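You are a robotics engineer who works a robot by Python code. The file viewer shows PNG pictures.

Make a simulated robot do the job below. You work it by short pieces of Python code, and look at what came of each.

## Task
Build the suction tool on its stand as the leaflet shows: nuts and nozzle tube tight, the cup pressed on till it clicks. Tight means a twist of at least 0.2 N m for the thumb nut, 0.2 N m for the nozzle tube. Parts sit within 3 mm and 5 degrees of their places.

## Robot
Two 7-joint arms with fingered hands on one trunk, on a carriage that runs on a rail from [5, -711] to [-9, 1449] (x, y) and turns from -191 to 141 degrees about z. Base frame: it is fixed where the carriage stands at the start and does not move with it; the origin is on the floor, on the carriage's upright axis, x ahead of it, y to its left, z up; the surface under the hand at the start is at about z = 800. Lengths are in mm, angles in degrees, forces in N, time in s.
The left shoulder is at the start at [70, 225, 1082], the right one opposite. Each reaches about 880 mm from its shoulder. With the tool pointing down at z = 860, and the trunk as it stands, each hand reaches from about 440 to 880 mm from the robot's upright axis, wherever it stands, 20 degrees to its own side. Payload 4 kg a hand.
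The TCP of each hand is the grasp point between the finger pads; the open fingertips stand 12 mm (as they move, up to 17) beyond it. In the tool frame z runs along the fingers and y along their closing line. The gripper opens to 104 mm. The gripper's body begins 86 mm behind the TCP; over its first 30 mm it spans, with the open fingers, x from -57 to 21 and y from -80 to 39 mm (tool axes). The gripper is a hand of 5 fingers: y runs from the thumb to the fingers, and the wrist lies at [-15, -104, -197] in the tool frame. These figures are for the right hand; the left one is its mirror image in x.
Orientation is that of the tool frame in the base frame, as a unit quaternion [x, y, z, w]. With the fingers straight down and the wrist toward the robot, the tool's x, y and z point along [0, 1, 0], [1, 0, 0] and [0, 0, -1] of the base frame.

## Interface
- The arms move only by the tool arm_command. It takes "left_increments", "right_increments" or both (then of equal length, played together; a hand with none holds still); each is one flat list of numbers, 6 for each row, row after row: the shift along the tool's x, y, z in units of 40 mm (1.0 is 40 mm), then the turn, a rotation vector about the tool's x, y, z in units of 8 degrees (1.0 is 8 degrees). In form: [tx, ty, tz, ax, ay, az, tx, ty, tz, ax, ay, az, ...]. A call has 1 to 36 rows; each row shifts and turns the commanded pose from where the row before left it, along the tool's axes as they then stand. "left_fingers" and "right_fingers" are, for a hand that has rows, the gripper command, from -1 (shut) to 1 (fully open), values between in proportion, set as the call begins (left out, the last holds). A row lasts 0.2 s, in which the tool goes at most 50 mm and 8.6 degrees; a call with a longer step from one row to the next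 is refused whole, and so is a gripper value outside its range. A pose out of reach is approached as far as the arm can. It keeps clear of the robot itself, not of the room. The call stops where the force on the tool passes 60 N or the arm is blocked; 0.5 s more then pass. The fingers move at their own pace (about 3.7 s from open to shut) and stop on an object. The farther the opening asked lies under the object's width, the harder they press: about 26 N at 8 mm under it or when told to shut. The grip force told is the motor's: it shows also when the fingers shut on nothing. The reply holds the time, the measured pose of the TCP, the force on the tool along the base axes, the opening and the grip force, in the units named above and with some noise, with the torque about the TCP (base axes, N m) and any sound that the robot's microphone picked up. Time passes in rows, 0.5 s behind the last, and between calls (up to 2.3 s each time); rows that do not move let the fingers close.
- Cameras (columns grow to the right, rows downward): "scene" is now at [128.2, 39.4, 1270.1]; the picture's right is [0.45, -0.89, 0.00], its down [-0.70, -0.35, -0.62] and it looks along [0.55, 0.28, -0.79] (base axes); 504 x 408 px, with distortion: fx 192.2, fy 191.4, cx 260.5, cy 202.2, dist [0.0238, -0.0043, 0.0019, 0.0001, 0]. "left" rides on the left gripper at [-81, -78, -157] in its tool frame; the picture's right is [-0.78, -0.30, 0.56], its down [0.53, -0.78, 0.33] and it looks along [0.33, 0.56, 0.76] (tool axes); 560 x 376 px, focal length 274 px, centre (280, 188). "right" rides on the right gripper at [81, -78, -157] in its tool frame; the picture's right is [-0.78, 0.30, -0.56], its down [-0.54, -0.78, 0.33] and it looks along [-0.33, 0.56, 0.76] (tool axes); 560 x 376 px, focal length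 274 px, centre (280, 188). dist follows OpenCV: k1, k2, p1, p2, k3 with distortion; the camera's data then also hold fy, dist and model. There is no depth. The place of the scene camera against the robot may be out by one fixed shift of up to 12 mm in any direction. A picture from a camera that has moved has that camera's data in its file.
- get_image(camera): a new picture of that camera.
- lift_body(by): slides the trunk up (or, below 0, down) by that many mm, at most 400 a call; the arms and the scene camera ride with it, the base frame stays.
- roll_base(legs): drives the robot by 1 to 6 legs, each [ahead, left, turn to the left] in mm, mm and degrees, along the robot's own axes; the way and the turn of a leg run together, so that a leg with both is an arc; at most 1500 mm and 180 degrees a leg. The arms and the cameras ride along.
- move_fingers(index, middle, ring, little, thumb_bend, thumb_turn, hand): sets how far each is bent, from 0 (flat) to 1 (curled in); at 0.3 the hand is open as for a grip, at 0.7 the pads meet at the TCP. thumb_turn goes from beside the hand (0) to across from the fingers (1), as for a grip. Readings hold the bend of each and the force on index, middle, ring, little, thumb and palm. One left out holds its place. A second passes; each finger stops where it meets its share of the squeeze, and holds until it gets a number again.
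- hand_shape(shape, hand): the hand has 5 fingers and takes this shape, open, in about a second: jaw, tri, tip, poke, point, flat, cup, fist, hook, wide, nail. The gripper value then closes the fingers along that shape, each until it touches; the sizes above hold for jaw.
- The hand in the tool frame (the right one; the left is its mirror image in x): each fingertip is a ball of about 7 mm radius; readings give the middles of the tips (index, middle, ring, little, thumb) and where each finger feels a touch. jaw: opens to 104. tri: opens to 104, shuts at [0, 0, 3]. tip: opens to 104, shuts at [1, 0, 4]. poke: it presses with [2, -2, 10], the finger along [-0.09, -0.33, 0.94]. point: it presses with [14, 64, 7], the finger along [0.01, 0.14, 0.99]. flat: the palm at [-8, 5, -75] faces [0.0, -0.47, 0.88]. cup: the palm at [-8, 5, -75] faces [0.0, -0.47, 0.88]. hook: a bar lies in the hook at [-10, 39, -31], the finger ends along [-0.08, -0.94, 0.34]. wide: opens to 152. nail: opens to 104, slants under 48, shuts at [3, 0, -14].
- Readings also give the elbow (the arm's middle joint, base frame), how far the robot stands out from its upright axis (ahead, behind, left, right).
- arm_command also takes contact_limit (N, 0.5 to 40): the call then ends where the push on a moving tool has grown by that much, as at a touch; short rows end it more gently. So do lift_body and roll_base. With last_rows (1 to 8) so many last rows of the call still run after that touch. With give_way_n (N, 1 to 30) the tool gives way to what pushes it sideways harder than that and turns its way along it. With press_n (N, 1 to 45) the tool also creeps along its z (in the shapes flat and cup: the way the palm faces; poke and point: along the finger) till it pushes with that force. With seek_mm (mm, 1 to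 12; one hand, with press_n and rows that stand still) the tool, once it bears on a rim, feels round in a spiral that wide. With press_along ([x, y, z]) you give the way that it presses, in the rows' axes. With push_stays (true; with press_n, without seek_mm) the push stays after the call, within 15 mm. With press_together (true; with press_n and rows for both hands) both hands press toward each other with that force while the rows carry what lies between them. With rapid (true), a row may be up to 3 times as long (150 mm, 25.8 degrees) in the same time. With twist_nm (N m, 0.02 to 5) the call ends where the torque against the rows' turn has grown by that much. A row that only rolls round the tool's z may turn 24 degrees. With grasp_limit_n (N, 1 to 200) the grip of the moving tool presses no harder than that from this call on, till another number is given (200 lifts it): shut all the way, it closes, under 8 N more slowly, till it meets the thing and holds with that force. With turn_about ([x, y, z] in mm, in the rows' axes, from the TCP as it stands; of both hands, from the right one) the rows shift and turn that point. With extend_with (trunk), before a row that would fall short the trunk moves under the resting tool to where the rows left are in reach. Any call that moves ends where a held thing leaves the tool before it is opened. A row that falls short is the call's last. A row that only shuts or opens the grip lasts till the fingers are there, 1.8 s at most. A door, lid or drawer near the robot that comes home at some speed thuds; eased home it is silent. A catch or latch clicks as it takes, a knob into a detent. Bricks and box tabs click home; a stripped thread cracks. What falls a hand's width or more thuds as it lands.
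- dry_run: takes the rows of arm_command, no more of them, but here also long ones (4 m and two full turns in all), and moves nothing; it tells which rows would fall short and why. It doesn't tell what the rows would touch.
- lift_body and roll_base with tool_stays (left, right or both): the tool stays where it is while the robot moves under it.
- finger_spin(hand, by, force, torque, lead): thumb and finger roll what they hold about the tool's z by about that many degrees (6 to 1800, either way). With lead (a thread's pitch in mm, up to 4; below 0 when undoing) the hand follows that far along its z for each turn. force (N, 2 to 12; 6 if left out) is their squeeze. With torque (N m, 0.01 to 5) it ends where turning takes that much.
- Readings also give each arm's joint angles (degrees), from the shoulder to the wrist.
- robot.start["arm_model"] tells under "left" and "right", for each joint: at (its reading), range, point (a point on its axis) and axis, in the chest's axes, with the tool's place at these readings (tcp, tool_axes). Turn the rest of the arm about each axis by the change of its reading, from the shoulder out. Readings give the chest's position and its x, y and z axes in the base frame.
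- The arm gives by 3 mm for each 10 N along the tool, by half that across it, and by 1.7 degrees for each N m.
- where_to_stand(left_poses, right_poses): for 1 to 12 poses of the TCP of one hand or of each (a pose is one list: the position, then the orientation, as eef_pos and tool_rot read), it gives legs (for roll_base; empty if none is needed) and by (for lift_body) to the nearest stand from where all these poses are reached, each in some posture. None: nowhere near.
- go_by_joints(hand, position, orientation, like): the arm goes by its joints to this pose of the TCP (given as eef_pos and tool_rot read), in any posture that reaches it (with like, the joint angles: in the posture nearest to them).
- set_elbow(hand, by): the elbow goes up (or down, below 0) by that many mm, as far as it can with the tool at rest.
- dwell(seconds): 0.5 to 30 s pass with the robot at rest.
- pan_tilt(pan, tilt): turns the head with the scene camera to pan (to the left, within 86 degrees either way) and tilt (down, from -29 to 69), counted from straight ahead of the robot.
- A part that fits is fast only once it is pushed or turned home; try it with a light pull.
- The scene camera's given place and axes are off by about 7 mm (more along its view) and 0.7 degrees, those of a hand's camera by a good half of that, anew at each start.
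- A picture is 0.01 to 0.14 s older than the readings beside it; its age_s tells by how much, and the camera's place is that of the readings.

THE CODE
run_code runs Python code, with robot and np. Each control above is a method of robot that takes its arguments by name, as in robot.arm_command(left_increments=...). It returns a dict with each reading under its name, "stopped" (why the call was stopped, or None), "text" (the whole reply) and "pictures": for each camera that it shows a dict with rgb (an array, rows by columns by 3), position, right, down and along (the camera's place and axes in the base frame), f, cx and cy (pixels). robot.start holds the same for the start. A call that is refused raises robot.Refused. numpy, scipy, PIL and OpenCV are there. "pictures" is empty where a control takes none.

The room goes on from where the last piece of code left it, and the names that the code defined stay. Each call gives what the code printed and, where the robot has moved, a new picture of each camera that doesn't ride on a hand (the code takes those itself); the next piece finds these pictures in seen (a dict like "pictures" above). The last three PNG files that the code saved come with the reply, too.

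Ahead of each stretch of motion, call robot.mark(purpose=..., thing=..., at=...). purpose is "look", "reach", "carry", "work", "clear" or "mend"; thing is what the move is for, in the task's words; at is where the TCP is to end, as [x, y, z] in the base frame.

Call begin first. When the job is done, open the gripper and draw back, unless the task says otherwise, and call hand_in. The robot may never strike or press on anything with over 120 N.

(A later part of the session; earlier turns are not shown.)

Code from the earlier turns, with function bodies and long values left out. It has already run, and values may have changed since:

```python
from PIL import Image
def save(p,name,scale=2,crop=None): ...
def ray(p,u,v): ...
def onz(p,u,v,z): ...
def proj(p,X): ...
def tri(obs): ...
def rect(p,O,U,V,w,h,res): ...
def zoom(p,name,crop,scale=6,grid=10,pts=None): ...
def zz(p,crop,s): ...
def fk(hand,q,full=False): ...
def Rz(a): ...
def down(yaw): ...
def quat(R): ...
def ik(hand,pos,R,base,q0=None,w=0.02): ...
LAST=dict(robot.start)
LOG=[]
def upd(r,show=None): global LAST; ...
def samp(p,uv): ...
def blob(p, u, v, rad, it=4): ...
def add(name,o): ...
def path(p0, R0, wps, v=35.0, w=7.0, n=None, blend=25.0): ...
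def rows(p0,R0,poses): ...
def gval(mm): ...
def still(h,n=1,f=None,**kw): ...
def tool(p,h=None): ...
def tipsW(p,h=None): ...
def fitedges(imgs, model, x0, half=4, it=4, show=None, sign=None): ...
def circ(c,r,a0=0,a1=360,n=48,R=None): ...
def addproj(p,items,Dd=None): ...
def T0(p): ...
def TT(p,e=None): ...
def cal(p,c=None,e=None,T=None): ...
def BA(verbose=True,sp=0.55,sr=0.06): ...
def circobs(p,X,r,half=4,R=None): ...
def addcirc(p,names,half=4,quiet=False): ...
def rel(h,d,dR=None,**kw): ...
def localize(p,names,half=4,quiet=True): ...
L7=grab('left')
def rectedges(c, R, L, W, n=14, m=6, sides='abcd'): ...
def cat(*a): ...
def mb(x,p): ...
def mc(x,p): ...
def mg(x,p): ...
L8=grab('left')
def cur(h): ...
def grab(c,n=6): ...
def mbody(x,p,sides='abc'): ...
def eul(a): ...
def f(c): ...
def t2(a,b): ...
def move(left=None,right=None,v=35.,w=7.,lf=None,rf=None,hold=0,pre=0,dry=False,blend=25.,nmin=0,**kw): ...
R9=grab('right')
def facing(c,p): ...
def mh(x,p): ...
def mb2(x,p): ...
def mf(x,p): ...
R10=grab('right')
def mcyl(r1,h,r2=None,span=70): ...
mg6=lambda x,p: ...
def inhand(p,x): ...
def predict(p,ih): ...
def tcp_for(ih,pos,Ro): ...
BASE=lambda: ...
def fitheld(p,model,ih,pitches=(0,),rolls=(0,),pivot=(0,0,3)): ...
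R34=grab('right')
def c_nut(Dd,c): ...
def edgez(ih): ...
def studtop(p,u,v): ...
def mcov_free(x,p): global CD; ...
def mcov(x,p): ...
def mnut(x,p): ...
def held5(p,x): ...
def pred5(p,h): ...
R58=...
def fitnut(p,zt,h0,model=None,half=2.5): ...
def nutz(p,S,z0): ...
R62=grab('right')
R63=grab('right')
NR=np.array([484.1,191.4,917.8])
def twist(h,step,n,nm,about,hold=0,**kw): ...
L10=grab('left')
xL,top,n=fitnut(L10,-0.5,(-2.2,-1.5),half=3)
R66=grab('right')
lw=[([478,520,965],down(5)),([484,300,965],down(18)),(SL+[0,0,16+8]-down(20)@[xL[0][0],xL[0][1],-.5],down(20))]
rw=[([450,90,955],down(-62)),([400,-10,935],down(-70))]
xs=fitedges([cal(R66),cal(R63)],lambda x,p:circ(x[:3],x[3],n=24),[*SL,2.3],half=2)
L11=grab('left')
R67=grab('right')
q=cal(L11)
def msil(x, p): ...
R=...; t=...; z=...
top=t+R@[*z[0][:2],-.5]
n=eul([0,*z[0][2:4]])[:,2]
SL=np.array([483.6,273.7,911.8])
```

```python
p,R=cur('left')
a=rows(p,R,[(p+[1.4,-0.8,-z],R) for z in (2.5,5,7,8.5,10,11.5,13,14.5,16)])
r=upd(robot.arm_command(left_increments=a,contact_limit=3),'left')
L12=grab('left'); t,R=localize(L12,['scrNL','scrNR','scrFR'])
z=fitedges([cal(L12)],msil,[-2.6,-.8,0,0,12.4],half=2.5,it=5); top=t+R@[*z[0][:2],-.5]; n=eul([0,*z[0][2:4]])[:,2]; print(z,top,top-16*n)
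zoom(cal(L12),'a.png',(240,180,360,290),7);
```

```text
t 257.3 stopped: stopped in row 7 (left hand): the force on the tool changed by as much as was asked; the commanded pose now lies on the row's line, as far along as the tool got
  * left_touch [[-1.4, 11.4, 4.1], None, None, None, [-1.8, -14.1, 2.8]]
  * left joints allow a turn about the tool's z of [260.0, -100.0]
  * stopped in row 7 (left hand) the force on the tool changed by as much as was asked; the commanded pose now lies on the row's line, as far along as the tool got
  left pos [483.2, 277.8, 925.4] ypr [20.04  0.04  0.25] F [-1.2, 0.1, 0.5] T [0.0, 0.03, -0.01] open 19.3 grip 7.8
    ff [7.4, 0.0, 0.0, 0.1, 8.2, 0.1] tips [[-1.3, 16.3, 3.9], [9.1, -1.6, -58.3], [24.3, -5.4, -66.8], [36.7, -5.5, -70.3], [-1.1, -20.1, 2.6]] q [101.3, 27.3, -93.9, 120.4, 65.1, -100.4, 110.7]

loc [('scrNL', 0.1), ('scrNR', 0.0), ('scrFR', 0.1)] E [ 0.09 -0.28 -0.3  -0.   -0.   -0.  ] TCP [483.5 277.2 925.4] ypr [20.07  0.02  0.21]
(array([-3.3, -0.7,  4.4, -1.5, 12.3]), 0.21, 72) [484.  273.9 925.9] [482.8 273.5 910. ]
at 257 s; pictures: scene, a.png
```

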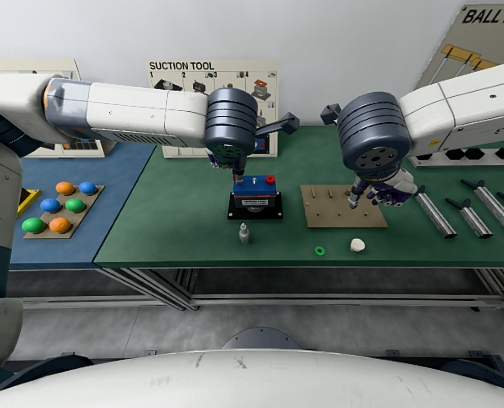

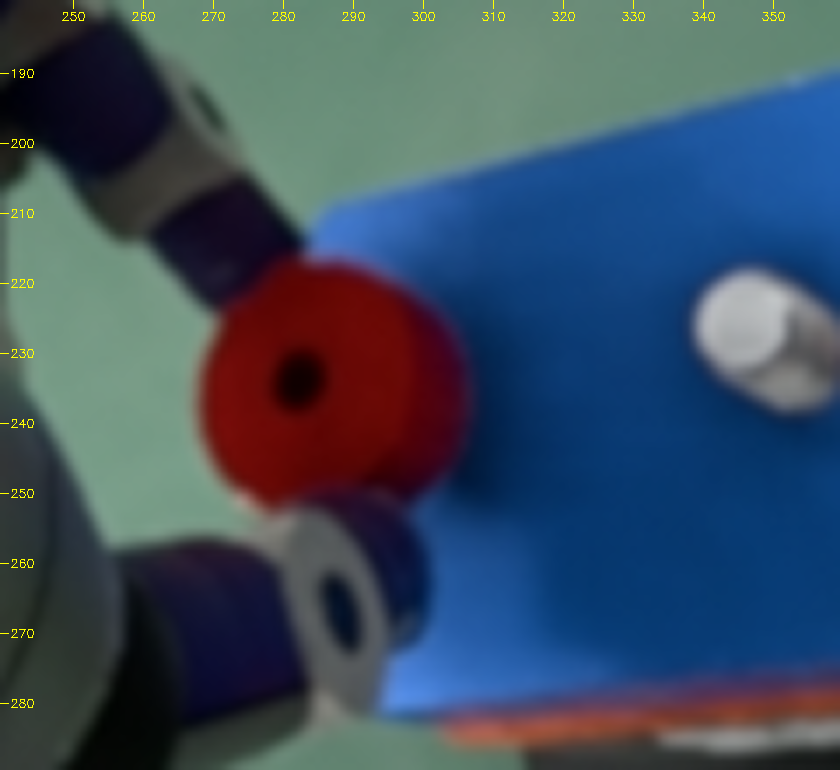

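```python
p,R=cur('left')
a=rows(p,R,[(p+[-0.8,-0.4,-z],R) for z in (0.3,1.5,3,4.2,5.4,6.6)])
r=upd(robot.arm_command(left_increments=a,contact_limit=4),'left')
L13=grab('left'); t,R=localize(L13,['scrNL','scrNR','scrFR'])
z=fitedges([cal(L13)],msil,[-2.6,-.8,0,0,12.4],half=2.5,it=5); top=t+R@[*z[0][:2],-.5]; n=eul([0,*z[0][2:4]])[:,2]; print(z,top,top-16*n)
```

```text
t 259.6 stopped: stopped in row 6 (left hand): the force on the tool changed by as much as was asked; the commanded pose now lies on the row's line, as far along as the tool got
  * left_touch [[-2.5, 10.9, 4.8], None, None, None, [-2.1, -14.6, 2.6]]
  * left joints allow a turn about the tool's z of [260.0, -100.0]
  * stopped in row 6 (left hand) the force on the tool changed by as much as was asked; the commanded pose now lies on the row's line, as far along as the tool got
  left pos [482.5, 277.1, 920.9] ypr [20.04  0.04  0.25] F [0.2, 0.7, 1.1] T [-0.02, -0.04, -0.03] open 19.3 grip 8.1
    ff [8.2, 0.0, 0.0, 0.0, 7.7, 0.0] tips [[-1.3, 16.3, 3.9], [9.1, -1.6, -58.3], [24.3, -5.4, -66.8], [36.7, -5.5, -70.3], [0.6, -18.5, 2.9]] q [100.8, 27.1, -94.3, 120.6, 64.4, -100.3, 111.2]

loc [('scrNL', 0.2), ('scrNR', 0.0), ('scrFR', 0.2)] E [ 0.35 -0.08 -0.6  -0.   -0.01  0.  ] TCP [483.1 276.6 920.6] ypr [20.06 -0.11  0.15]
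(array([-2.6, -0.5,  0.5, -5.9, 12.9]), 0.18, 67) [483.6 274.  921.1] [483.4 272.3 905.2]
at 260 s; pictures: scene
```

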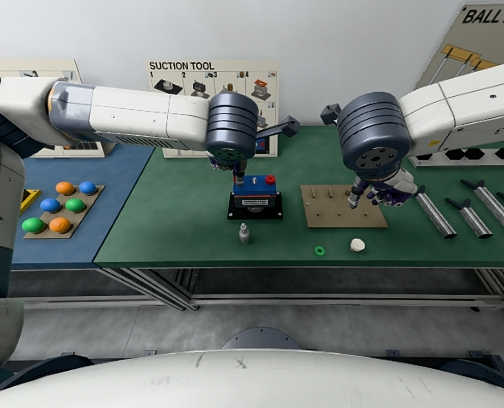

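```python
robot.mark(purpose='work',thing='thumb nut',at=[484,274.3,916])
r=robot.finger_spin(hand='left',by=200,lead=1.0); upd(r,'left')
L14=grab('left'); t,R=localize(L14,['scrNL','scrNR','scrFR'])
o=blob(L14,282,235,3.6); 
def onaxis(p,uv,xy):
    o_,d=ray(cal(p),*uv); s=((np.array(xy)-o_[:2])@d[:2])/(d[:2]@d[:2]); return o_+s*d
print(onaxis(L14,o[1:],SL[:2]),onaxis(L13,blob(L13,282,234,3.6)[1:],SL[:2]), R.T@(np.r_[SL[:2],920.5]-t))
zoom(cal(L14),'a.png',(240,180,360,290),7);
```

```text
t 274.2 stopped: None
  * fingers rolled 199.0
  * strokes 7
  left pos [483.7, 275.7, 920.5] ypr [20.04  0.04  0.25] F [0.7, 1.4, -0.1] T [-0.04, 0.03, 0.01] open 27.0 grip 0.1
    ff [0.0, 0.0, 0.1, 0.0, 0.0, 0.0] tips [[-1.2, 20.1, 3.9], [7.5, -3.0, -51.7], [24.9, -5.5, -58.9], [36.3, -7.5, -66.5], [0.0, -23.0, 4.1]] q [100.7, 27.0, -94.3, 120.5, 64.4, -100.3, 111.3]

loc [('scrNL', 0.1), ('scrNR', 0.1), ('scrFR', 0.1)] E [-0.54 -0.31 -0.3  -0.01  0.01 -0.01] TCP [483.4 275.9 919.6] ypr [20.04 -0.02  0.22]
[483.7 273.7 920.7] [483.5 273.7 921.5] [-2.1 -0.5 -0.9]
at 274 s; pictures: scene, a.png
```

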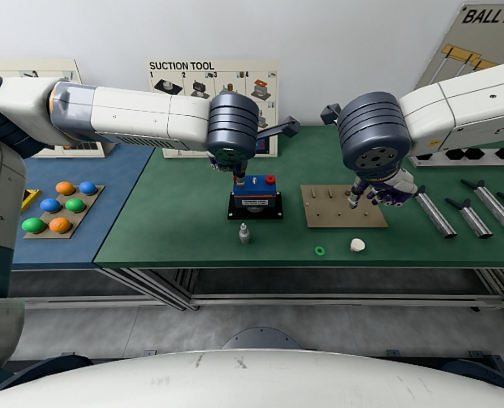

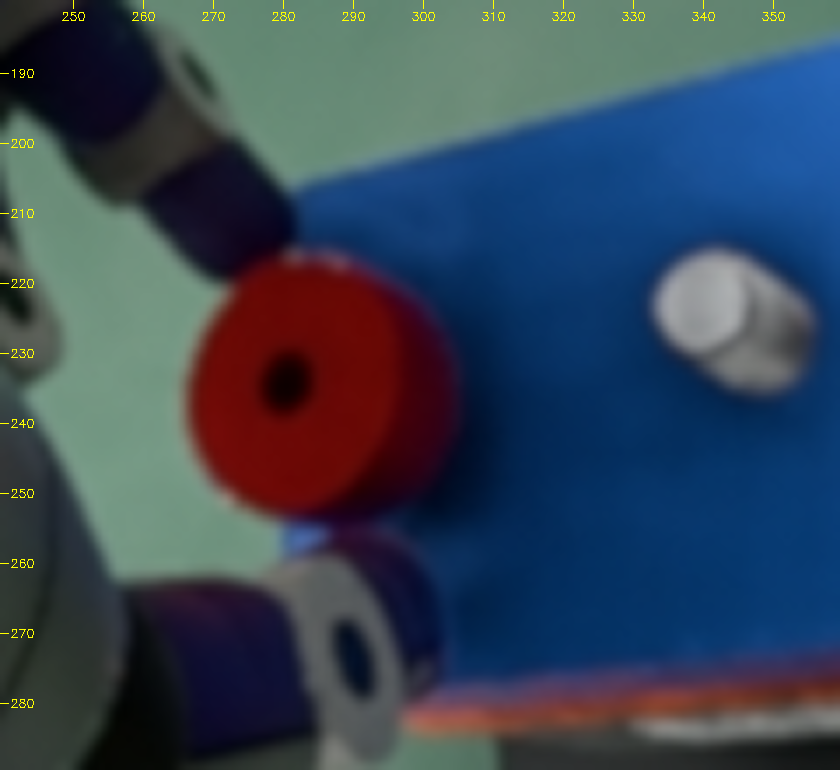

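```python
p,R=cur('left'); r=rel('left',R@[-1.4,0.7,0.6])
r=robot.finger_spin(hand='left',by=1200,lead=1.0); upd(r,'left'); print(r['text'][r['text'].find('head pan'):])
L15=grab('left'); t,R=localize(L15,['scrNL','scrNR','scrFR'])
o=blob(L15,*proj(cal(L15),np.r_[SL[:2],918]),3.6); X=onaxis(L15,o[1:],SL[:2]); print(X,R.T@(X-t))
zoom(cal(L15),'a.png',(240,180,360,290),7);
```

```text
t 274.9 stopped: None
  * left joints allow a turn about the tool's z of [260.0, -100.0]
  left pos [485.1, 275.3, 918.4] ypr [20.04  0.04  0.25] F [1.1, 0.2, 1.1] T [0.01, -0.02, 0.01] open 26.6 grip 0.1
    ff [0.0, 0.0, 0.0, 0.0, 0.0, 0.1] tips [[-0.4, 20.7, 4.1], [8.4, -4.3, -48.0], [25.3, -7.0, -55.7], [36.9, -8.5, -61.7], [0.0, -23.0, 4.1]] q [100.5, 26.8, -94.4, 120.1, 64.1, -100.1, 111.2]
t 376.9 stopped: it turns too hard, or the strokes slip, at about 0.30 N m
  * left_mean force [-0.08, 0.24, 0.1]
  * right_mean force [0.07, 0.07, 0.06]
  * fingers rolled 1160.0
  * strokes 31
  left pos [487.6, 270.4, 926.2] ypr [-77.38  -0.48   1.21] F [0.9, 0.2, -0.1] T [-0.03, -0.01, -0.01] open 76.9 grip 0.1
    ff [0.1, 0.0, 0.0, 0.0, 0.0, 0.0] tips [[0.3, 45.3, 4.2], [9.5, -4.0, -47.3], [25.4, -7.1, -56.2], [37.7, -7.4, -62.1], [-0.4, -46.5, 2.8]] q [83.7, 43.2, -75.1, 110.1, 95.5, -64.5, -12.0]
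head pan, tilt: [0.1, 52.0]
fingers rolled: 1160.0
strokes: 31
stopped: it turns too hard, or the strokes slip, at about 0.30 N m

loc [('scrNL', 0.2), ('scrNR', 0.2)] E [-0.32  0.62  0.14  0.01  0.01 -0.02] TCP [487.2 270.9 925.5] ypr [-77.33  -0.54   1.15]
[483.8 274.1 918.7] [-2.7 -3.9  6.7]
at 377 s; pictures: scene, a.png
```

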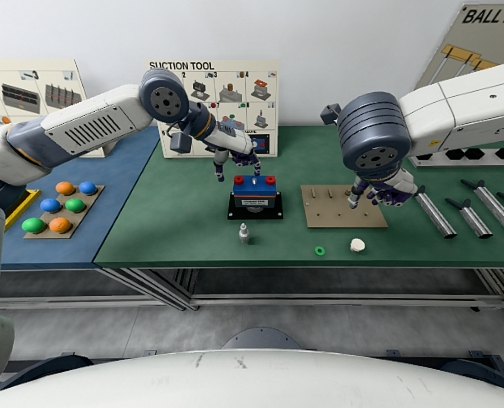

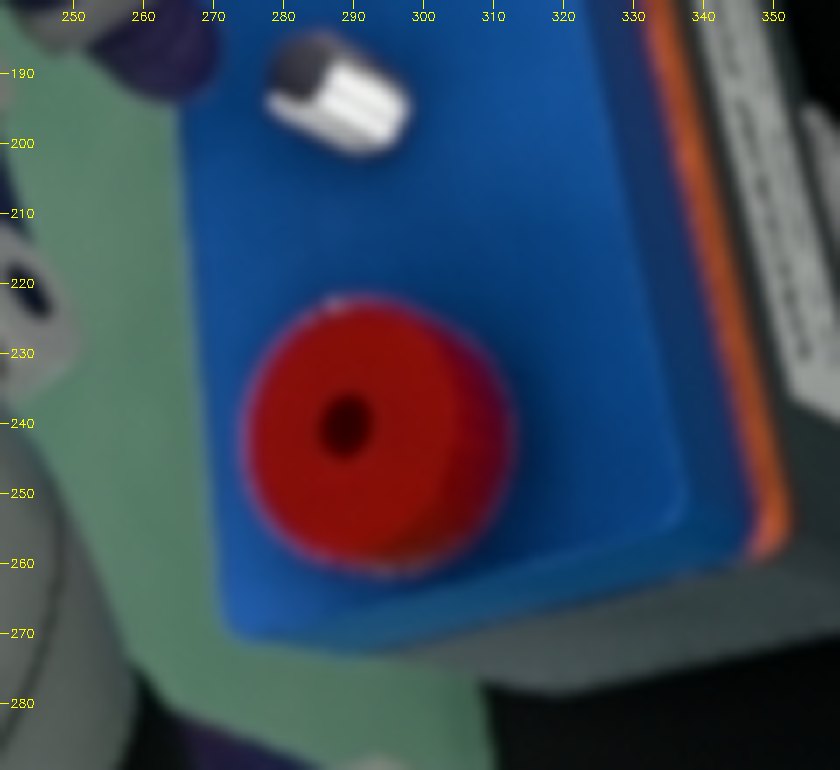

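```python
NL=np.array([483.7,273.9,918.0])
robot.mark(purpose='reach',thing='thumb nut',at=[483.7,273.9,916.3])
r=move(left=[(NL+[1,0,22],down(-65))],v=15,grasp_limit_n=200)
upd(robot.hand_shape(shape='tri',hand='left'))
r=move(left=[(NL+[0,0,20],down(5))],w=7,lf=38)
L16=grab('left'); t,R=localize(L16,['scrNL','scrNR','scrFR'])
print(fitedges([cal(L15),cal(L16)],lambda x,p:circ(x[:3],3,n=24),NL,half=2), fitedges([cal(L15),cal(L16),cal(L11)],lambda x,p:circ(x[:3],x[3],n=36),[*NR,12.7],half=2))
zoom(cal(L16),'a.png',(240,140,480,330),4);
```

```text
t 378.1 stopped: None
  * left joints allow a turn about the tool's z of [170.0, -190.0]
  left pos [483.0, 272.8, 940.4] ypr [-64.82  -0.16   0.2 ] F [-0.8, 0.4, -0.7] T [0.01, 0.02, 0.0] open 76.9 grip 0.1
    ff [0.1, 0.1, 0.0, 0.0, 0.0, 0.2] tips [[0.3, 45.3, 4.2], [9.5, -4.0, -47.3], [25.4, -7.1, -56.2], [37.5, -7.7, -61.6], [-0.4, -46.5, 2.8]] q [86.4, 44.3, -75.5, 114.2, 89.0, -65.0, 5.7]
t 379.0 stopped: None
t 381.6 stopped: None
  * left joints allow a turn about the tool's z of [240.0, -120.0]
  left pos [486.8, 273.9, 938.4] ypr [ 4.62 -0.01  0.16] F [-0.1, -1.0, 0.8] T [-0.02, 0.02, -0.01] open 36.8 grip 0.1
    ff [0.0, 0.0, 0.1, 0.0, 0.1, 0.1] tips [[-8.8, 26.0, 4.0], [8.6, 26.6, 4.1], [24.8, -6.7, -54.6], [35.8, -8.1, -61.6], [0.5, -28.0, 2.6]] q [92.7, 31.5, -82.4, 122.5, 59.6, -99.2, 91.5]

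loc [('scrNL', 0.1), ('scrNR', 0.1), ('scrFR', 0.1)] E [-0.72  0.13 -0.35  0.    0.01 -0.  ] TCP [486.  273.7 938.2] ypr [ 4.82 -0.02  0.06]
(array([484.5, 273.7, 917.6]), 0.17, 48) (array([483.9, 191.8, 916.6,  12.9]), 0.2, 86)
at 382 s; pictures: scene, a.png
```

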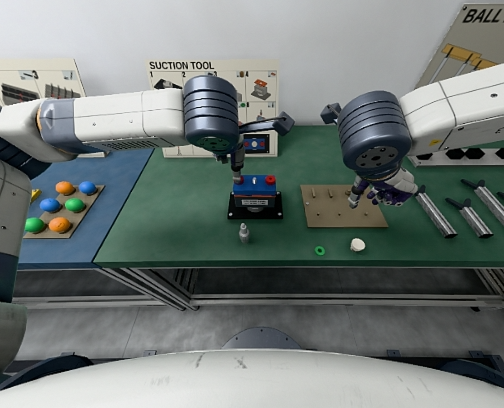

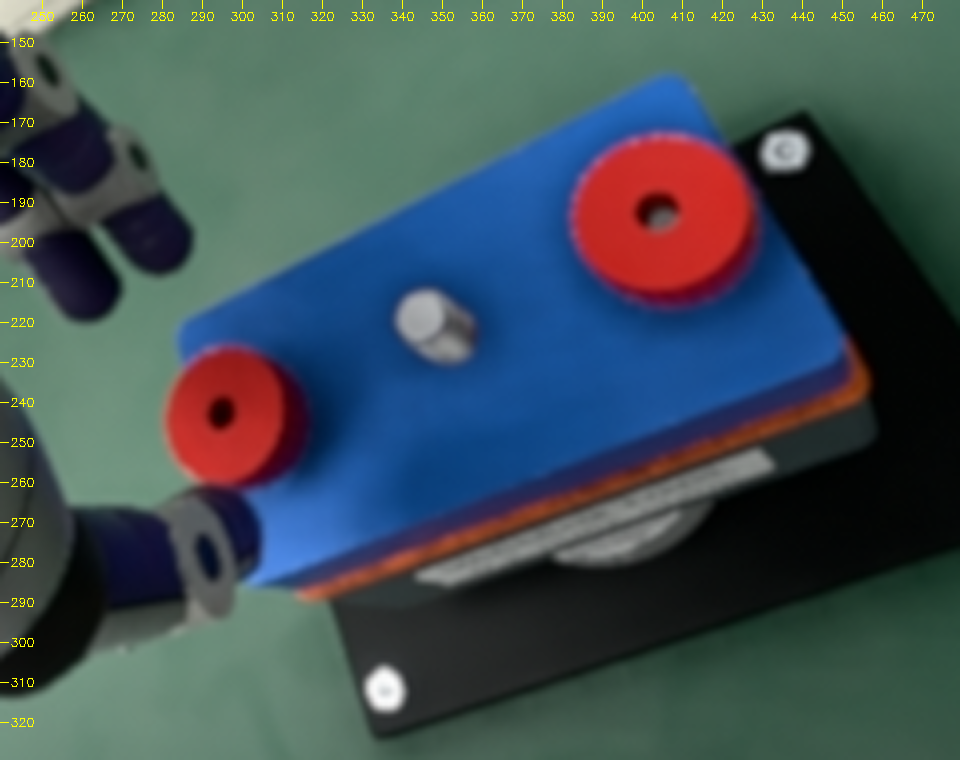

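```python
print(LAST.keys() if isinstance(LAST,dict) else type(LAST))
pl=grab('left'); save(pl,'a.png',2)
ps=grab('scene'); save(ps,'b.png',2)
pr=grab('right'); save(pr,'c.png',2)
```

```text
dict_keys(['stopped', 'text', 'time_s', 'left_eef_pos', 'left_tool_rot', 'left_ft_force', 'left_wrist_torque', 'left_opening', 'left_grip_force', 'left_shape', 'left_bend', 'left_finger forces', 'left_fingertips', 'left_joint angles', 'left_elbow', 'right_eef_pos', 'right_tool_rot', 'right_ft_force', 'right_wrist_torque', 'right_opening', 'right_grip_force', 'right_shape', 'right_bend', 'right_finger forces', 'right_fingertips', 'right_joint angles', 'right_elbow', 'trunk travel left (down, up)', 'robot x, y, heading', 'stands out', 'chest position', 'chest axes', 'head pan, tilt', 'pictures', 'arm_model', "left joints allow a turn about the tool's z of", 'left_touch', 'stopped in row 9 (left hand)', 'left_mean force', 'right_mean force', "right joints allow a turn about the tool's z of", 'right_touch', 'stopped in row 6 (right hand)', 'stopped in row 10 (right hand)', 'stopped in row 11 (right hand)', 'stopped in row 8 (right hand)', 'stopped in row 5 (right hand)', 'stopped in row 9 (right hand)', 'stopped in row 12 (right hand)', 'stopped in row 3 (right hand)', 'fingers rolled', 'strokes', 'stopped in row 18 (right hand)', 'stopped in row 7 (left hand)', 'stopped in row 6 (left hand)'])
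at 382 s; pictures: a.png, b.png, c.png
```

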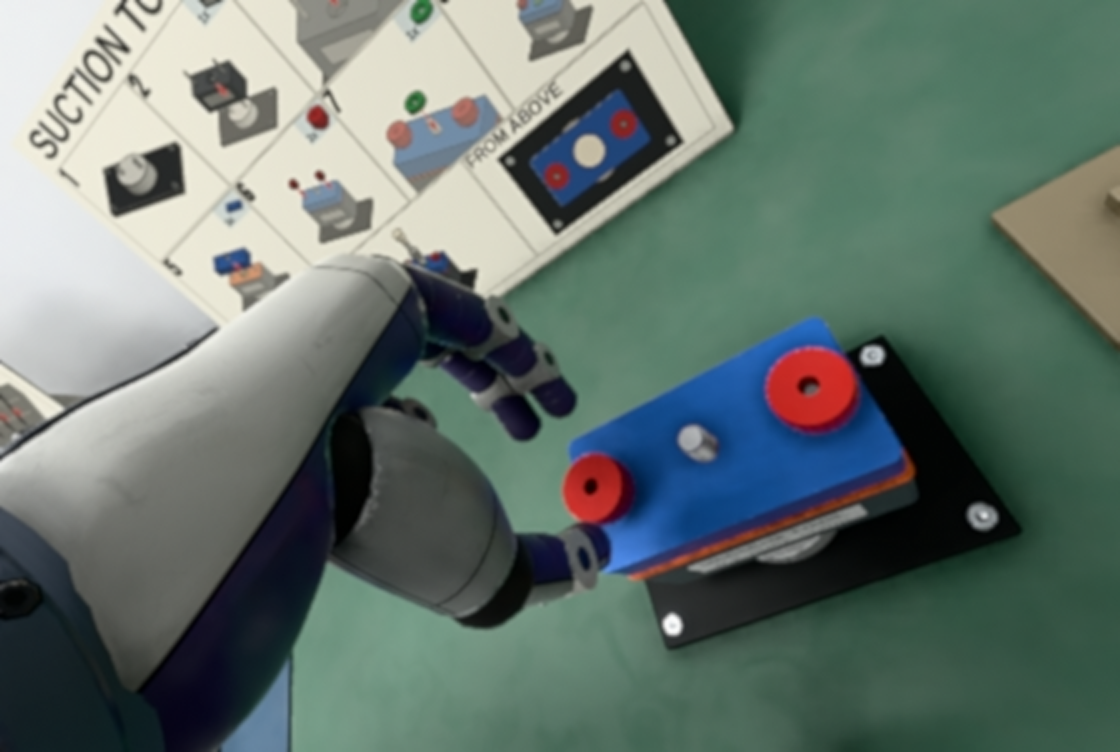

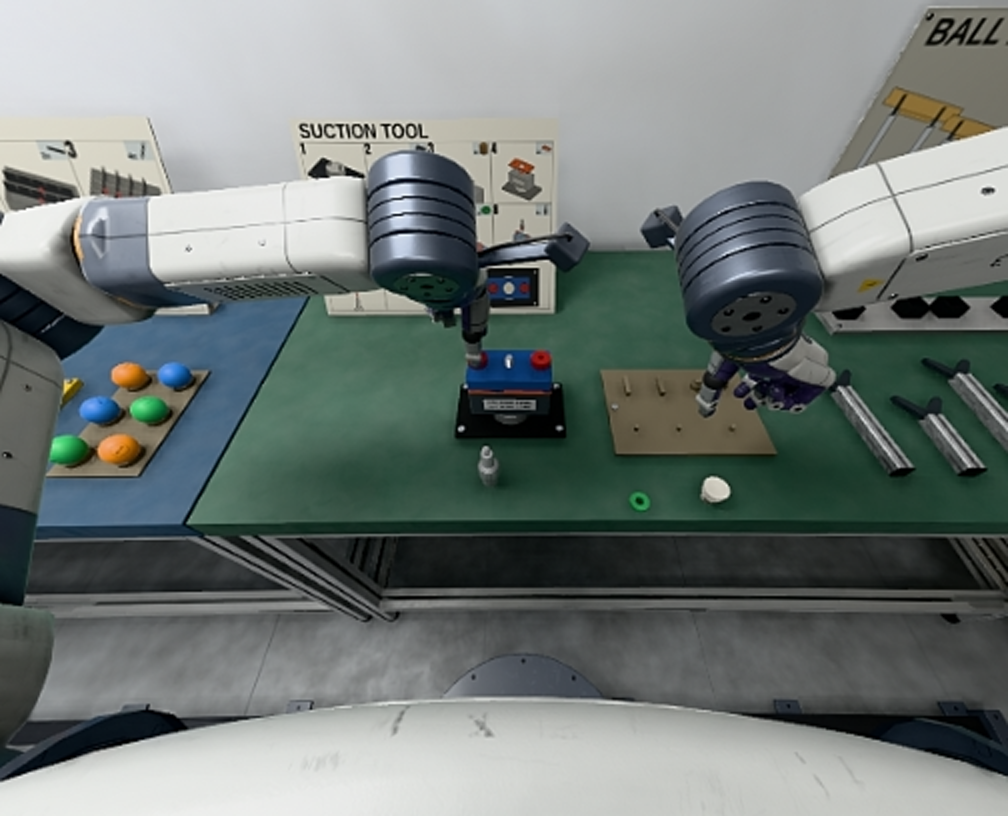

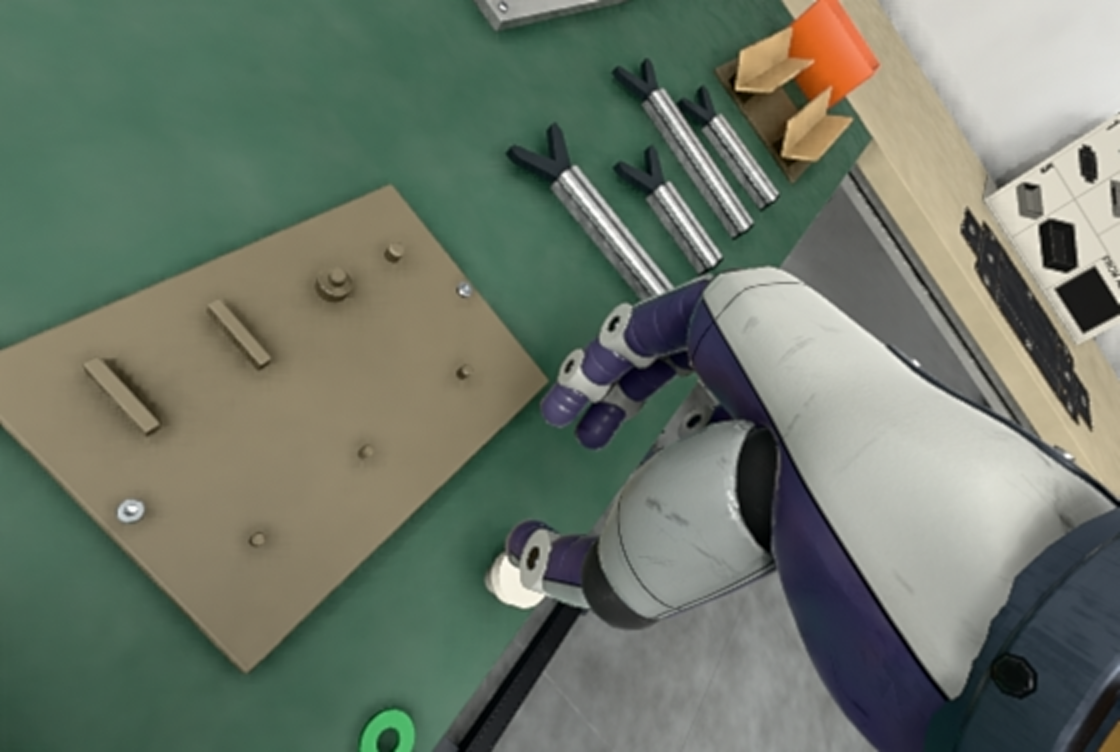

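```python
L17=pl
t,R=localize(L17,['scrNL','scrNR','scrFR'])
print(LAST['left_fingertips'], LAST['left_eef_pos'])
print(tipsW(L17))
x=fitedges([cal(L17)],mcyl(13,16),[484.2,273.8,917.6,0,0],3,4); print(x)
x=fitedges([cal(L17)],mcyl(13,16),[484.1,191.6,917.6,0,0],3,4); print(x)
# show how the right nut twist was done
for l in LOG[-40:]:
    print(l.get('time_s'),l.get('stopped'),l['right_eef_pos'],l['right_wrist_torque'],l['right_opening'],l['right_shape'],'|',l['left_eef_pos'],l['left_opening'])
```

```text
loc [('scrNL', 0.1), ('scrNR', 0.1), ('scrFR', 0.1)] E [-0.72  0.13 -0.35  0.    0.01 -0.  ] TCP [486.  273.7 938.2] ypr [ 4.82 -0.02  0.06]
[[-8.8, 26.0, 4.0], [8.6, 26.6, 4.1], [24.8, -6.7, -54.6], [35.8, -8.1, -61.6], [0.5, -28.0, 2.6]] [486.8, 273.9, 938.4]
[[ 513.4  267.2  934.4]
 [ 512.6  284.6  934.3]
 [ 478.1  297.9  993.1]
 [ 475.8  308.8 1000.1]
 [ 458.9  272.2  935.8]]
(array([486.5, 276.3, 911.6,   2. ,  -1.5]), 0.18, 62)
(array([486.1, 192.1, 910.7,  -6.6,  -0.8]), 0.25, 70)
115.5 stopped in row 8 (right hand): the force on the tool changed by as much as was asked; the commanded pose now lies on the row's line, as far along as the tool got [571.9, 95.9, 812.9] [0.02, -0.04, -0.01] 63.1 tri | [468.3, 632.3, 953.9] 17.8
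117.1 None [571.8, 95.4, 812.3] [0.12, 0.03, 0.0] 50.0 tri | [468.2, 632.4, 953.9] 17.8
118.1 None [571.7, 93.9, 820.5] [-0.01, 0.01, 0.04] 50.0 tri | [468.6, 632.3, 953.9] 17.8
121.1 None [484.4, 214.1, 920.8] [0.0, 0.01, -0.02] 50.0 tri | [468.5, 632.4, 953.8] 17.8
122.1 None [483.6, 213.5, 918.1] [0.03, 0.0, 0.01] 50.0 tri | [468.4, 632.3, 953.9] 17.8
124.5 stopped in row 9 (right hand): the force on the tool changed by as much as was asked; the commanded pose now lies on the row's line, as far along as the tool got [486.7, 213.2, 899.6] [0.0, 0.0, 0.02] 50.5 tri | [468.3, 632.3, 953.8] 17.8
126.2 None [484.3, 213.5, 908.7] [-0.02, 0.01, 0.0] 50.5 tri | [468.5, 632.4, 953.8] 17.8
128.3 None [485.0, 213.4, 885.8] [0.0, -0.04, 0.01] 49.8 tri | [468.4, 632.5, 953.8] 17.8
130.2 None [482.8, 218.8, 930.8] [-0.03, -0.04, 0.02] 63.7 tri | [468.4, 632.3, 953.8] 17.1
132.7 None [512.9, 469.6, 859.9] [0.02, -0.03, 0.0] 77.3 tri | [468.5, 632.0, 954.1] 18.5
134.0 None [508.2, 470.5, 814.4] [0.02, -0.01, -0.03] 67.6 tri | [468.4, 632.2, 954.2] 18.5
135.7 None [508.4, 470.6, 814.4] [-0.04, 0.01, 0.0] 49.2 tri | [468.4, 632.3, 953.9] 18.5
138.8 None [483.1, 233.1, 932.6] [0.01, 0.0, 0.01] 48.3 tri | [468.6, 632.6, 953.6] 18.5
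142.1 stopped in row 12 (right hand): the force on the tool changed by as much as was asked; the commanded pose now lies on the row's line, as far along as the tool got [484.2, 233.1, 896.3] [-0.02, 0.02, -0.02] 48.3 tri | [468.4, 632.4, 953.8] 18.5
144.0 None [485.8, 231.0, 939.5] [0.03, 0.0, 0.0] 64.4 tri | [468.5, 632.3, 953.8] 18.5
144.9 None [485.9, 231.2, 939.5] [-0.02, 0.03, 0.01] 97.0 tip | [468.4, 632.3, 953.9] 18.5
147.2 None [590.1, 163.9, 848.0] [0.03, 0.01, -0.01] 43.9 tip | [468.6, 632.4, 953.8] 18.5
149.2 None [593.8, 163.0, 815.9] [0.01, 0.0, 0.01] 36.9 tip | [468.4, 632.3, 953.9] 18.5
150.5 None [591.2, 162.8, 813.8] [-0.01, -0.02, -0.03] 23.3 tip | [468.4, 632.3, 953.9] 17.4
152.8 None [483.9, 190.8, 929.2] [0.01, -0.06, 0.05] 23.2 tip | [468.6, 632.1, 953.9] 17.4
154.5 None [482.3, 190.0, 918.3] [-0.02, -0.02, -0.06] 23.3 tip | [468.4, 632.5, 953.8] 17.2
155.6 stopped in row 3 (right hand): the force on the tool changed by as much as was asked; the commanded pose now lies on the row's line, as far along as the tool got [483.3, 189.6, 918.0] [-0.01, -0.01, -0.02] 23.3 tip | [468.1, 632.2, 954.0] 17.2
174.2 None [483.7, 190.9, 916.0] [-0.03, -0.01, 0.0] 30.7 tip | [468.4, 632.3, 953.9] 19.0
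235.8 it turns too hard, or the strokes slip, at about 0.14 N m [468.9, 206.2, 913.5] [0.0, -0.02, 0.02] 35.6 tip | [468.5, 632.3, 953.8] 19.2
237.1 None [481.8, 191.5, 941.9] [-0.01, 0.0, -0.02] 36.4 tip | [468.3, 632.1, 954.0] 19.2
238.0 None [482.2, 191.5, 941.8] [-0.03, -0.02, -0.03] 97.2 tri | [468.4, 632.3, 953.9] 19.2
240.3 None [485.6, 192.5, 935.2] [-0.02, 0.01, 0.03] 36.9 tri | [468.4, 632.5, 953.8] 19.2
241.5 None [482.2, 190.2, 915.7] [0.0, 0.01, -0.02] 36.9 tri | [468.4, 632.2, 953.9] 19.2
243.3 None [482.0, 190.5, 915.4] [0.0, 0.0, 0.08] 17.6 tri | [468.3, 632.3, 953.9] 19.2
250.2 stopped in row 18 (right hand): the torque grew by the amount asked; the commanded pose is now the measured one [483.6, 189.6, 916.7] [0.04, -0.02, 0.27] 14.8 tri | [468.4, 631.4, 954.9] 19.2
252.6 None [486.1, 191.5, 945.2] [0.02, -0.04, -0.02] 36.4 tri | [469.1, 630.9, 953.6] 19.2
255.4 None [396.4, -10.6, 933.7] [-0.02, 0.02, 0.01] 36.4 tri | [481.4, 277.9, 934.8] 19.2
257.3 stopped in row 7 (left hand): the force on the tool changed by as much as was asked; the commanded pose now lies on the row's line, as far along as the tool got [396.2, -10.7, 933.7] [-0.02, 0.02, 0.04] 36.4 tri | [483.2, 277.8, 925.4] 19.3
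259.6 stopped in row 6 (left hand): the force on the tool changed by as much as was asked; the commanded pose now lies on the row's line, as far along as the tool got [396.2, -10.6, 933.8] [-0.02, 0.01, 0.02] 36.4 tri | [482.5, 277.1, 920.9] 19.3
274.2 None [396.4, -10.6, 933.8] [0.04, 0.02, -0.02] 36.4 tri | [483.7, 275.7, 920.5] 27.0
274.9 None [396.4, -10.6, 933.8] [0.02, 0.0, 0.0] 36.4 tri | [485.1, 275.3, 918.4] 26.6
376.9 it turns too hard, or the strokes slip, at about 0.30 N m [396.4, -10.6, 933.8] [0.01, -0.01, -0.03] 36.4 tri | [487.6, 270.4, 926.2] 76.9
378.1 None [396.4, -10.6, 933.8] [0.01, 0.01, 0.01] 36.4 tri | [483.0, 272.8, 940.4] 76.9
379.0 None [396.4, -10.6, 933.8] [0.02, -0.01, 0.03] 36.4 tri | [483.1, 272.6, 940.4] 96.5
381.6 None [396.5, -10.6, 933.8] [0.01, 0.0, -0.02] 36.4 tri | [486.8, 273.9, 938.4] 36.8
at 382 s; pictures: none, as the robot has not moved
```

```python
robot.mark(purpose='reach',thing='thumb nut',at=[484.4,273.8,916.2])
move(left=[(np.array([484.6,273.7,916.2]),down(5))],v=14,contact_limit=5,hold=0)
L18=grab('left'); t,R=localize(L18,['scrNL','scrNR','scrFR']); print(tipsW(L18)); zoom(L18,'a.png',(220,150,460,340),4)
```

```text
t 382.9 stopped: None
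  * left joints allow a turn about the tool's z of [250.0, -90.0]
  left pos [484.9, 273.9, 916.3] ypr [ 5.27 -0.08  0.08] F [0.1, -0.4, -0.1] T [0.02, 0.02, 0.03] open 36.8 grip 0.1
    ff [0.0, 0.0, 0.1, 0.0, 0.0, 0.0] tips [[-8.8, 26.0, 4.0], [8.6, 26.6, 4.1], [24.8, -6.7, -54.6], [35.8, -8.1, -61.6], [0.5, -28.0, 2.6]] q [90.5, 31.7, -84.8, 123.3, 56.3, -97.9, 93.2]

loc [('scrNL', 0.2), ('scrNR', 0.2), ('scrFR', 0.1)] E [0.06 0.09 0.32 0.01 0.01 0.  ] TCP [484.7 274.4 916.2] ypr [ 5.28 -0.07  0.09]
[[511.6 267.5 912.3]
 [510.6 284.9 912.3]
 [475.9 297.9 970.9]
 [473.5 308.7 977.9]
 [457.  271.8 913.7]]
at 383 s; pictures: scene, a.png
```

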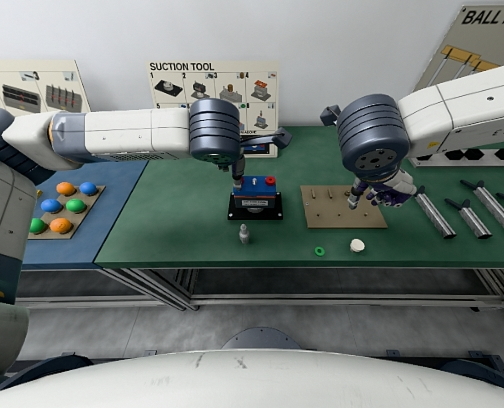

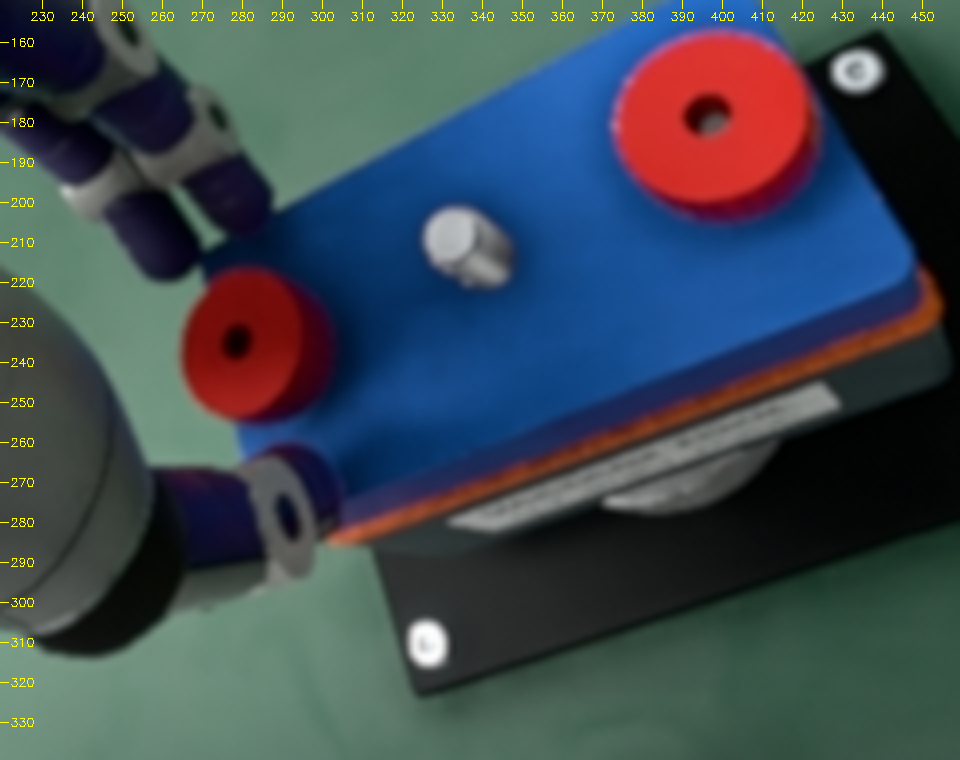

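```python
robot.mark(purpose='work',thing='thumb nut',at=[484.4,273.8,916.2])
still('left',3,f=0,grasp_limit_n=200)
L19=grab('left'); t,R=localize(L19,['scrNL','scrNR','scrFR']); print(tipsW(L19)); zoom(L19,'a.png',(220,150,460,340),4)
ab=R.T@(np.array([484.2,273.8,t[2]])-t); print(ab)
print(LAST.get('left_touch'))
```

```text
t 384.8 stopped: None
  * left_mean force [-0.4, 0.17, 0.06]
  * left_touch [[-8.1, 10.3, 4.0], [5.9, 9.9, 5.3], None, None, [-1.3, -14.0, 2.9]]
  * right_mean force [-0.04, 0.14, -0.03]
  * left joints allow a turn about the tool's z of [250.0, -90.0]
  left pos [484.4, 274.1, 916.1] ypr [ 5.27 -0.08  0.08] F [-1.6, 0.9, 1.0] T [-0.01, -0.02, 0.04] open 16.5 grip 18.0
    ff [9.6, 6.7, 0.0, 0.1, 16.4, 0.1] tips [[-9.2, 15.6, 3.9], [8.7, 13.3, 3.0], [25.5, -7.3, -62.8], [36.0, -8.4, -68.0], [0.9, -17.8, 3.2]] q [90.5, 31.7, -84.8, 123.3, 56.3, -98.0, 93.2]

loc [('scrNL', 0.1), ('scrNR', 0.1), ('scrFR', 0.2)] E [ 0.1   0.19  0.33  0.   -0.   -0.01] TCP [484.2 274.7 916. ] ypr [ 5.29 -0.06  0.1 ]
[[500.8 266.4 912.2]
 [496.8 284.  913.1]
 [474.7 298.7 978.9]
 [472.6 309.1 984.1]
 [466.6 273.4 912.9]]
[-0.9 -0.1 -0. ]
[[-8.1, 10.3, 4.0], [5.9, 9.9, 5.3], None, None, [-1.3, -14.0, 2.9]]
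at 385 s; pictures: scene, a.png
```

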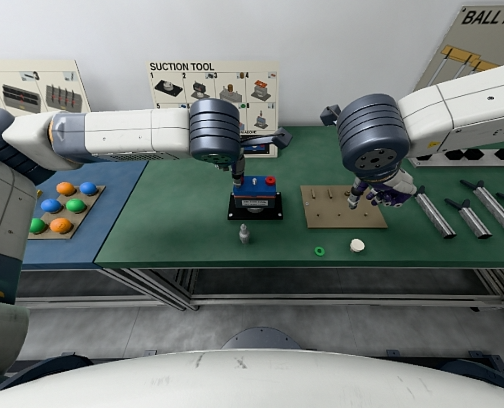

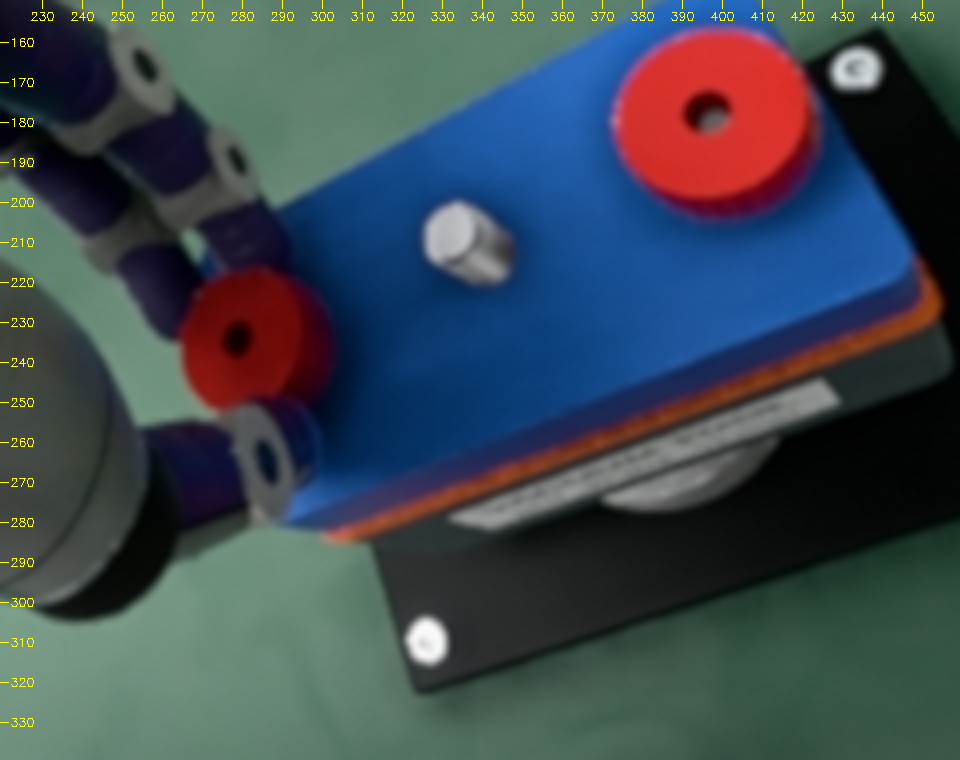

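```python
twist('left',2.5,22,0.26,[-0.9,-0.3,0])
L20=grab('left'); t,R=localize(L20,['scrNL','scrNR','scrFR']); print(tipsW(L20)); save(L20,'a.png',2)
print([ (robot.get_image(camera='left')['left_wrist_torque']) for i in range(10)])
```

```text
t 388.4 stopped: stopped in row 10 (left hand): the torque grew by the amount asked; the commanded pose is now the measured one
  * left_touch [[-7.5, 13.5, 3.7], [6.1, 9.1, 8.1], None, None, [-3.0, -12.3, 3.6]]
  * left joints allow a turn about the tool's z of [220.0, -110.0]
  * stopped in row 10 (left hand) the torque grew by the amount asked; the commanded pose is now the measured one
  left pos [485.9, 277.8, 916.3] ypr [-16.01   0.02   0.73] F [-1.1, 3.9, 1.0] T [0.08, -0.08, 0.24] open 15.1 grip 26.2
    ff [17.7, 22.7, 0.1, 0.1, 26.0, 0.1] tips [[-7.8, 16.3, 3.8], [10.5, 11.0, 3.4], [24.5, -5.1, -66.4], [36.8, -5.9, -70.6], [-2.9, -17.0, 3.0]] q [89.2, 38.5, -83.2, 124.7, 58.0, -83.6, 70.7]

loc [('scrNL', 0.3), ('scrNR', 0.2)] E [-0.91 -1.11 -0.07 -0.02  0.01  0.03] TCP [484.7 276.5 916.8] ypr [-15.93   0.09   0.75]
[[499.4 265.9 912.4]
 [499.4 284.9 913. ]
 [487.5 301.9 983. ]
 [490.2 313.9 987.4]
 [468.8 279.7 913.3]]
Traceback (most recent call last):
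  File "code106", line 3, in <module>
    print([ (robot.get_image(camera='left')['left_wrist_torque']) for i in range(10)])
             ~~~~~~~~~~~~~~~~~~~~~~~~~~~~~~^^^^^^^^^^^^^^^^^^^^^
KeyError: 'left_wrist_torque'
at 388 s; pictures: scene, a.png
```

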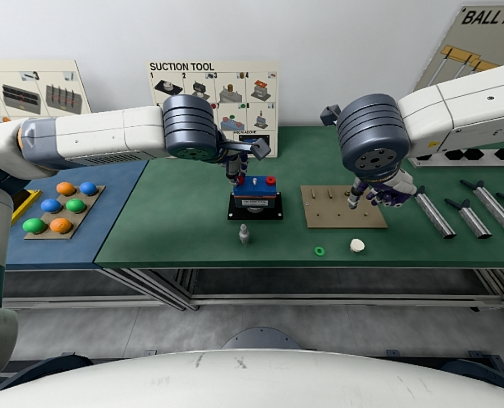

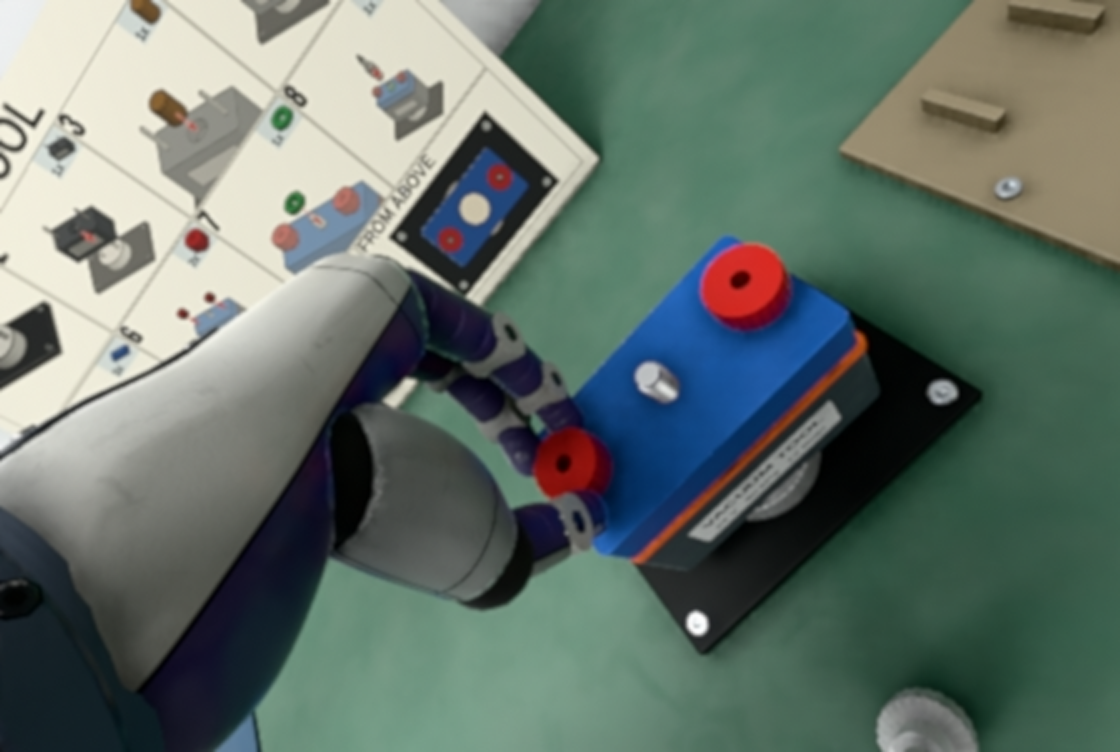

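```python
S=grab('scene')
a=zoom(R9,'t.png',(90,130,200,260),5); b=zoom(R10,'t.png',(100,110,210,240),5); c=zoom(S,'t.png',(220,205,275,270),10)
Image.fromarray(np.hstack([a,b,c])).save('a.png')
a=zoom(R62,'t.png',(70,0,210,120),5); b=zoom(R34,'t.png',(350,70,450,190),5); c=zoom(S,'t.png',(305,220,375,280),10)
Image.fromarray(np.hstack([a,b,c])).save('b.png')
for p in (R9,R10,R62,R34): print(cal(p)['position'])
zoom(L20,'c.png',(90,0,300,160),5)
```

```text
[ 311.3  267.8 1027.2]
[316.4 266.6 982. ]
[ 555.   130.2 1069.8]
[729.7  23.1 983.4]
at 388 s; pictures: t.png, b.png, c.png
```

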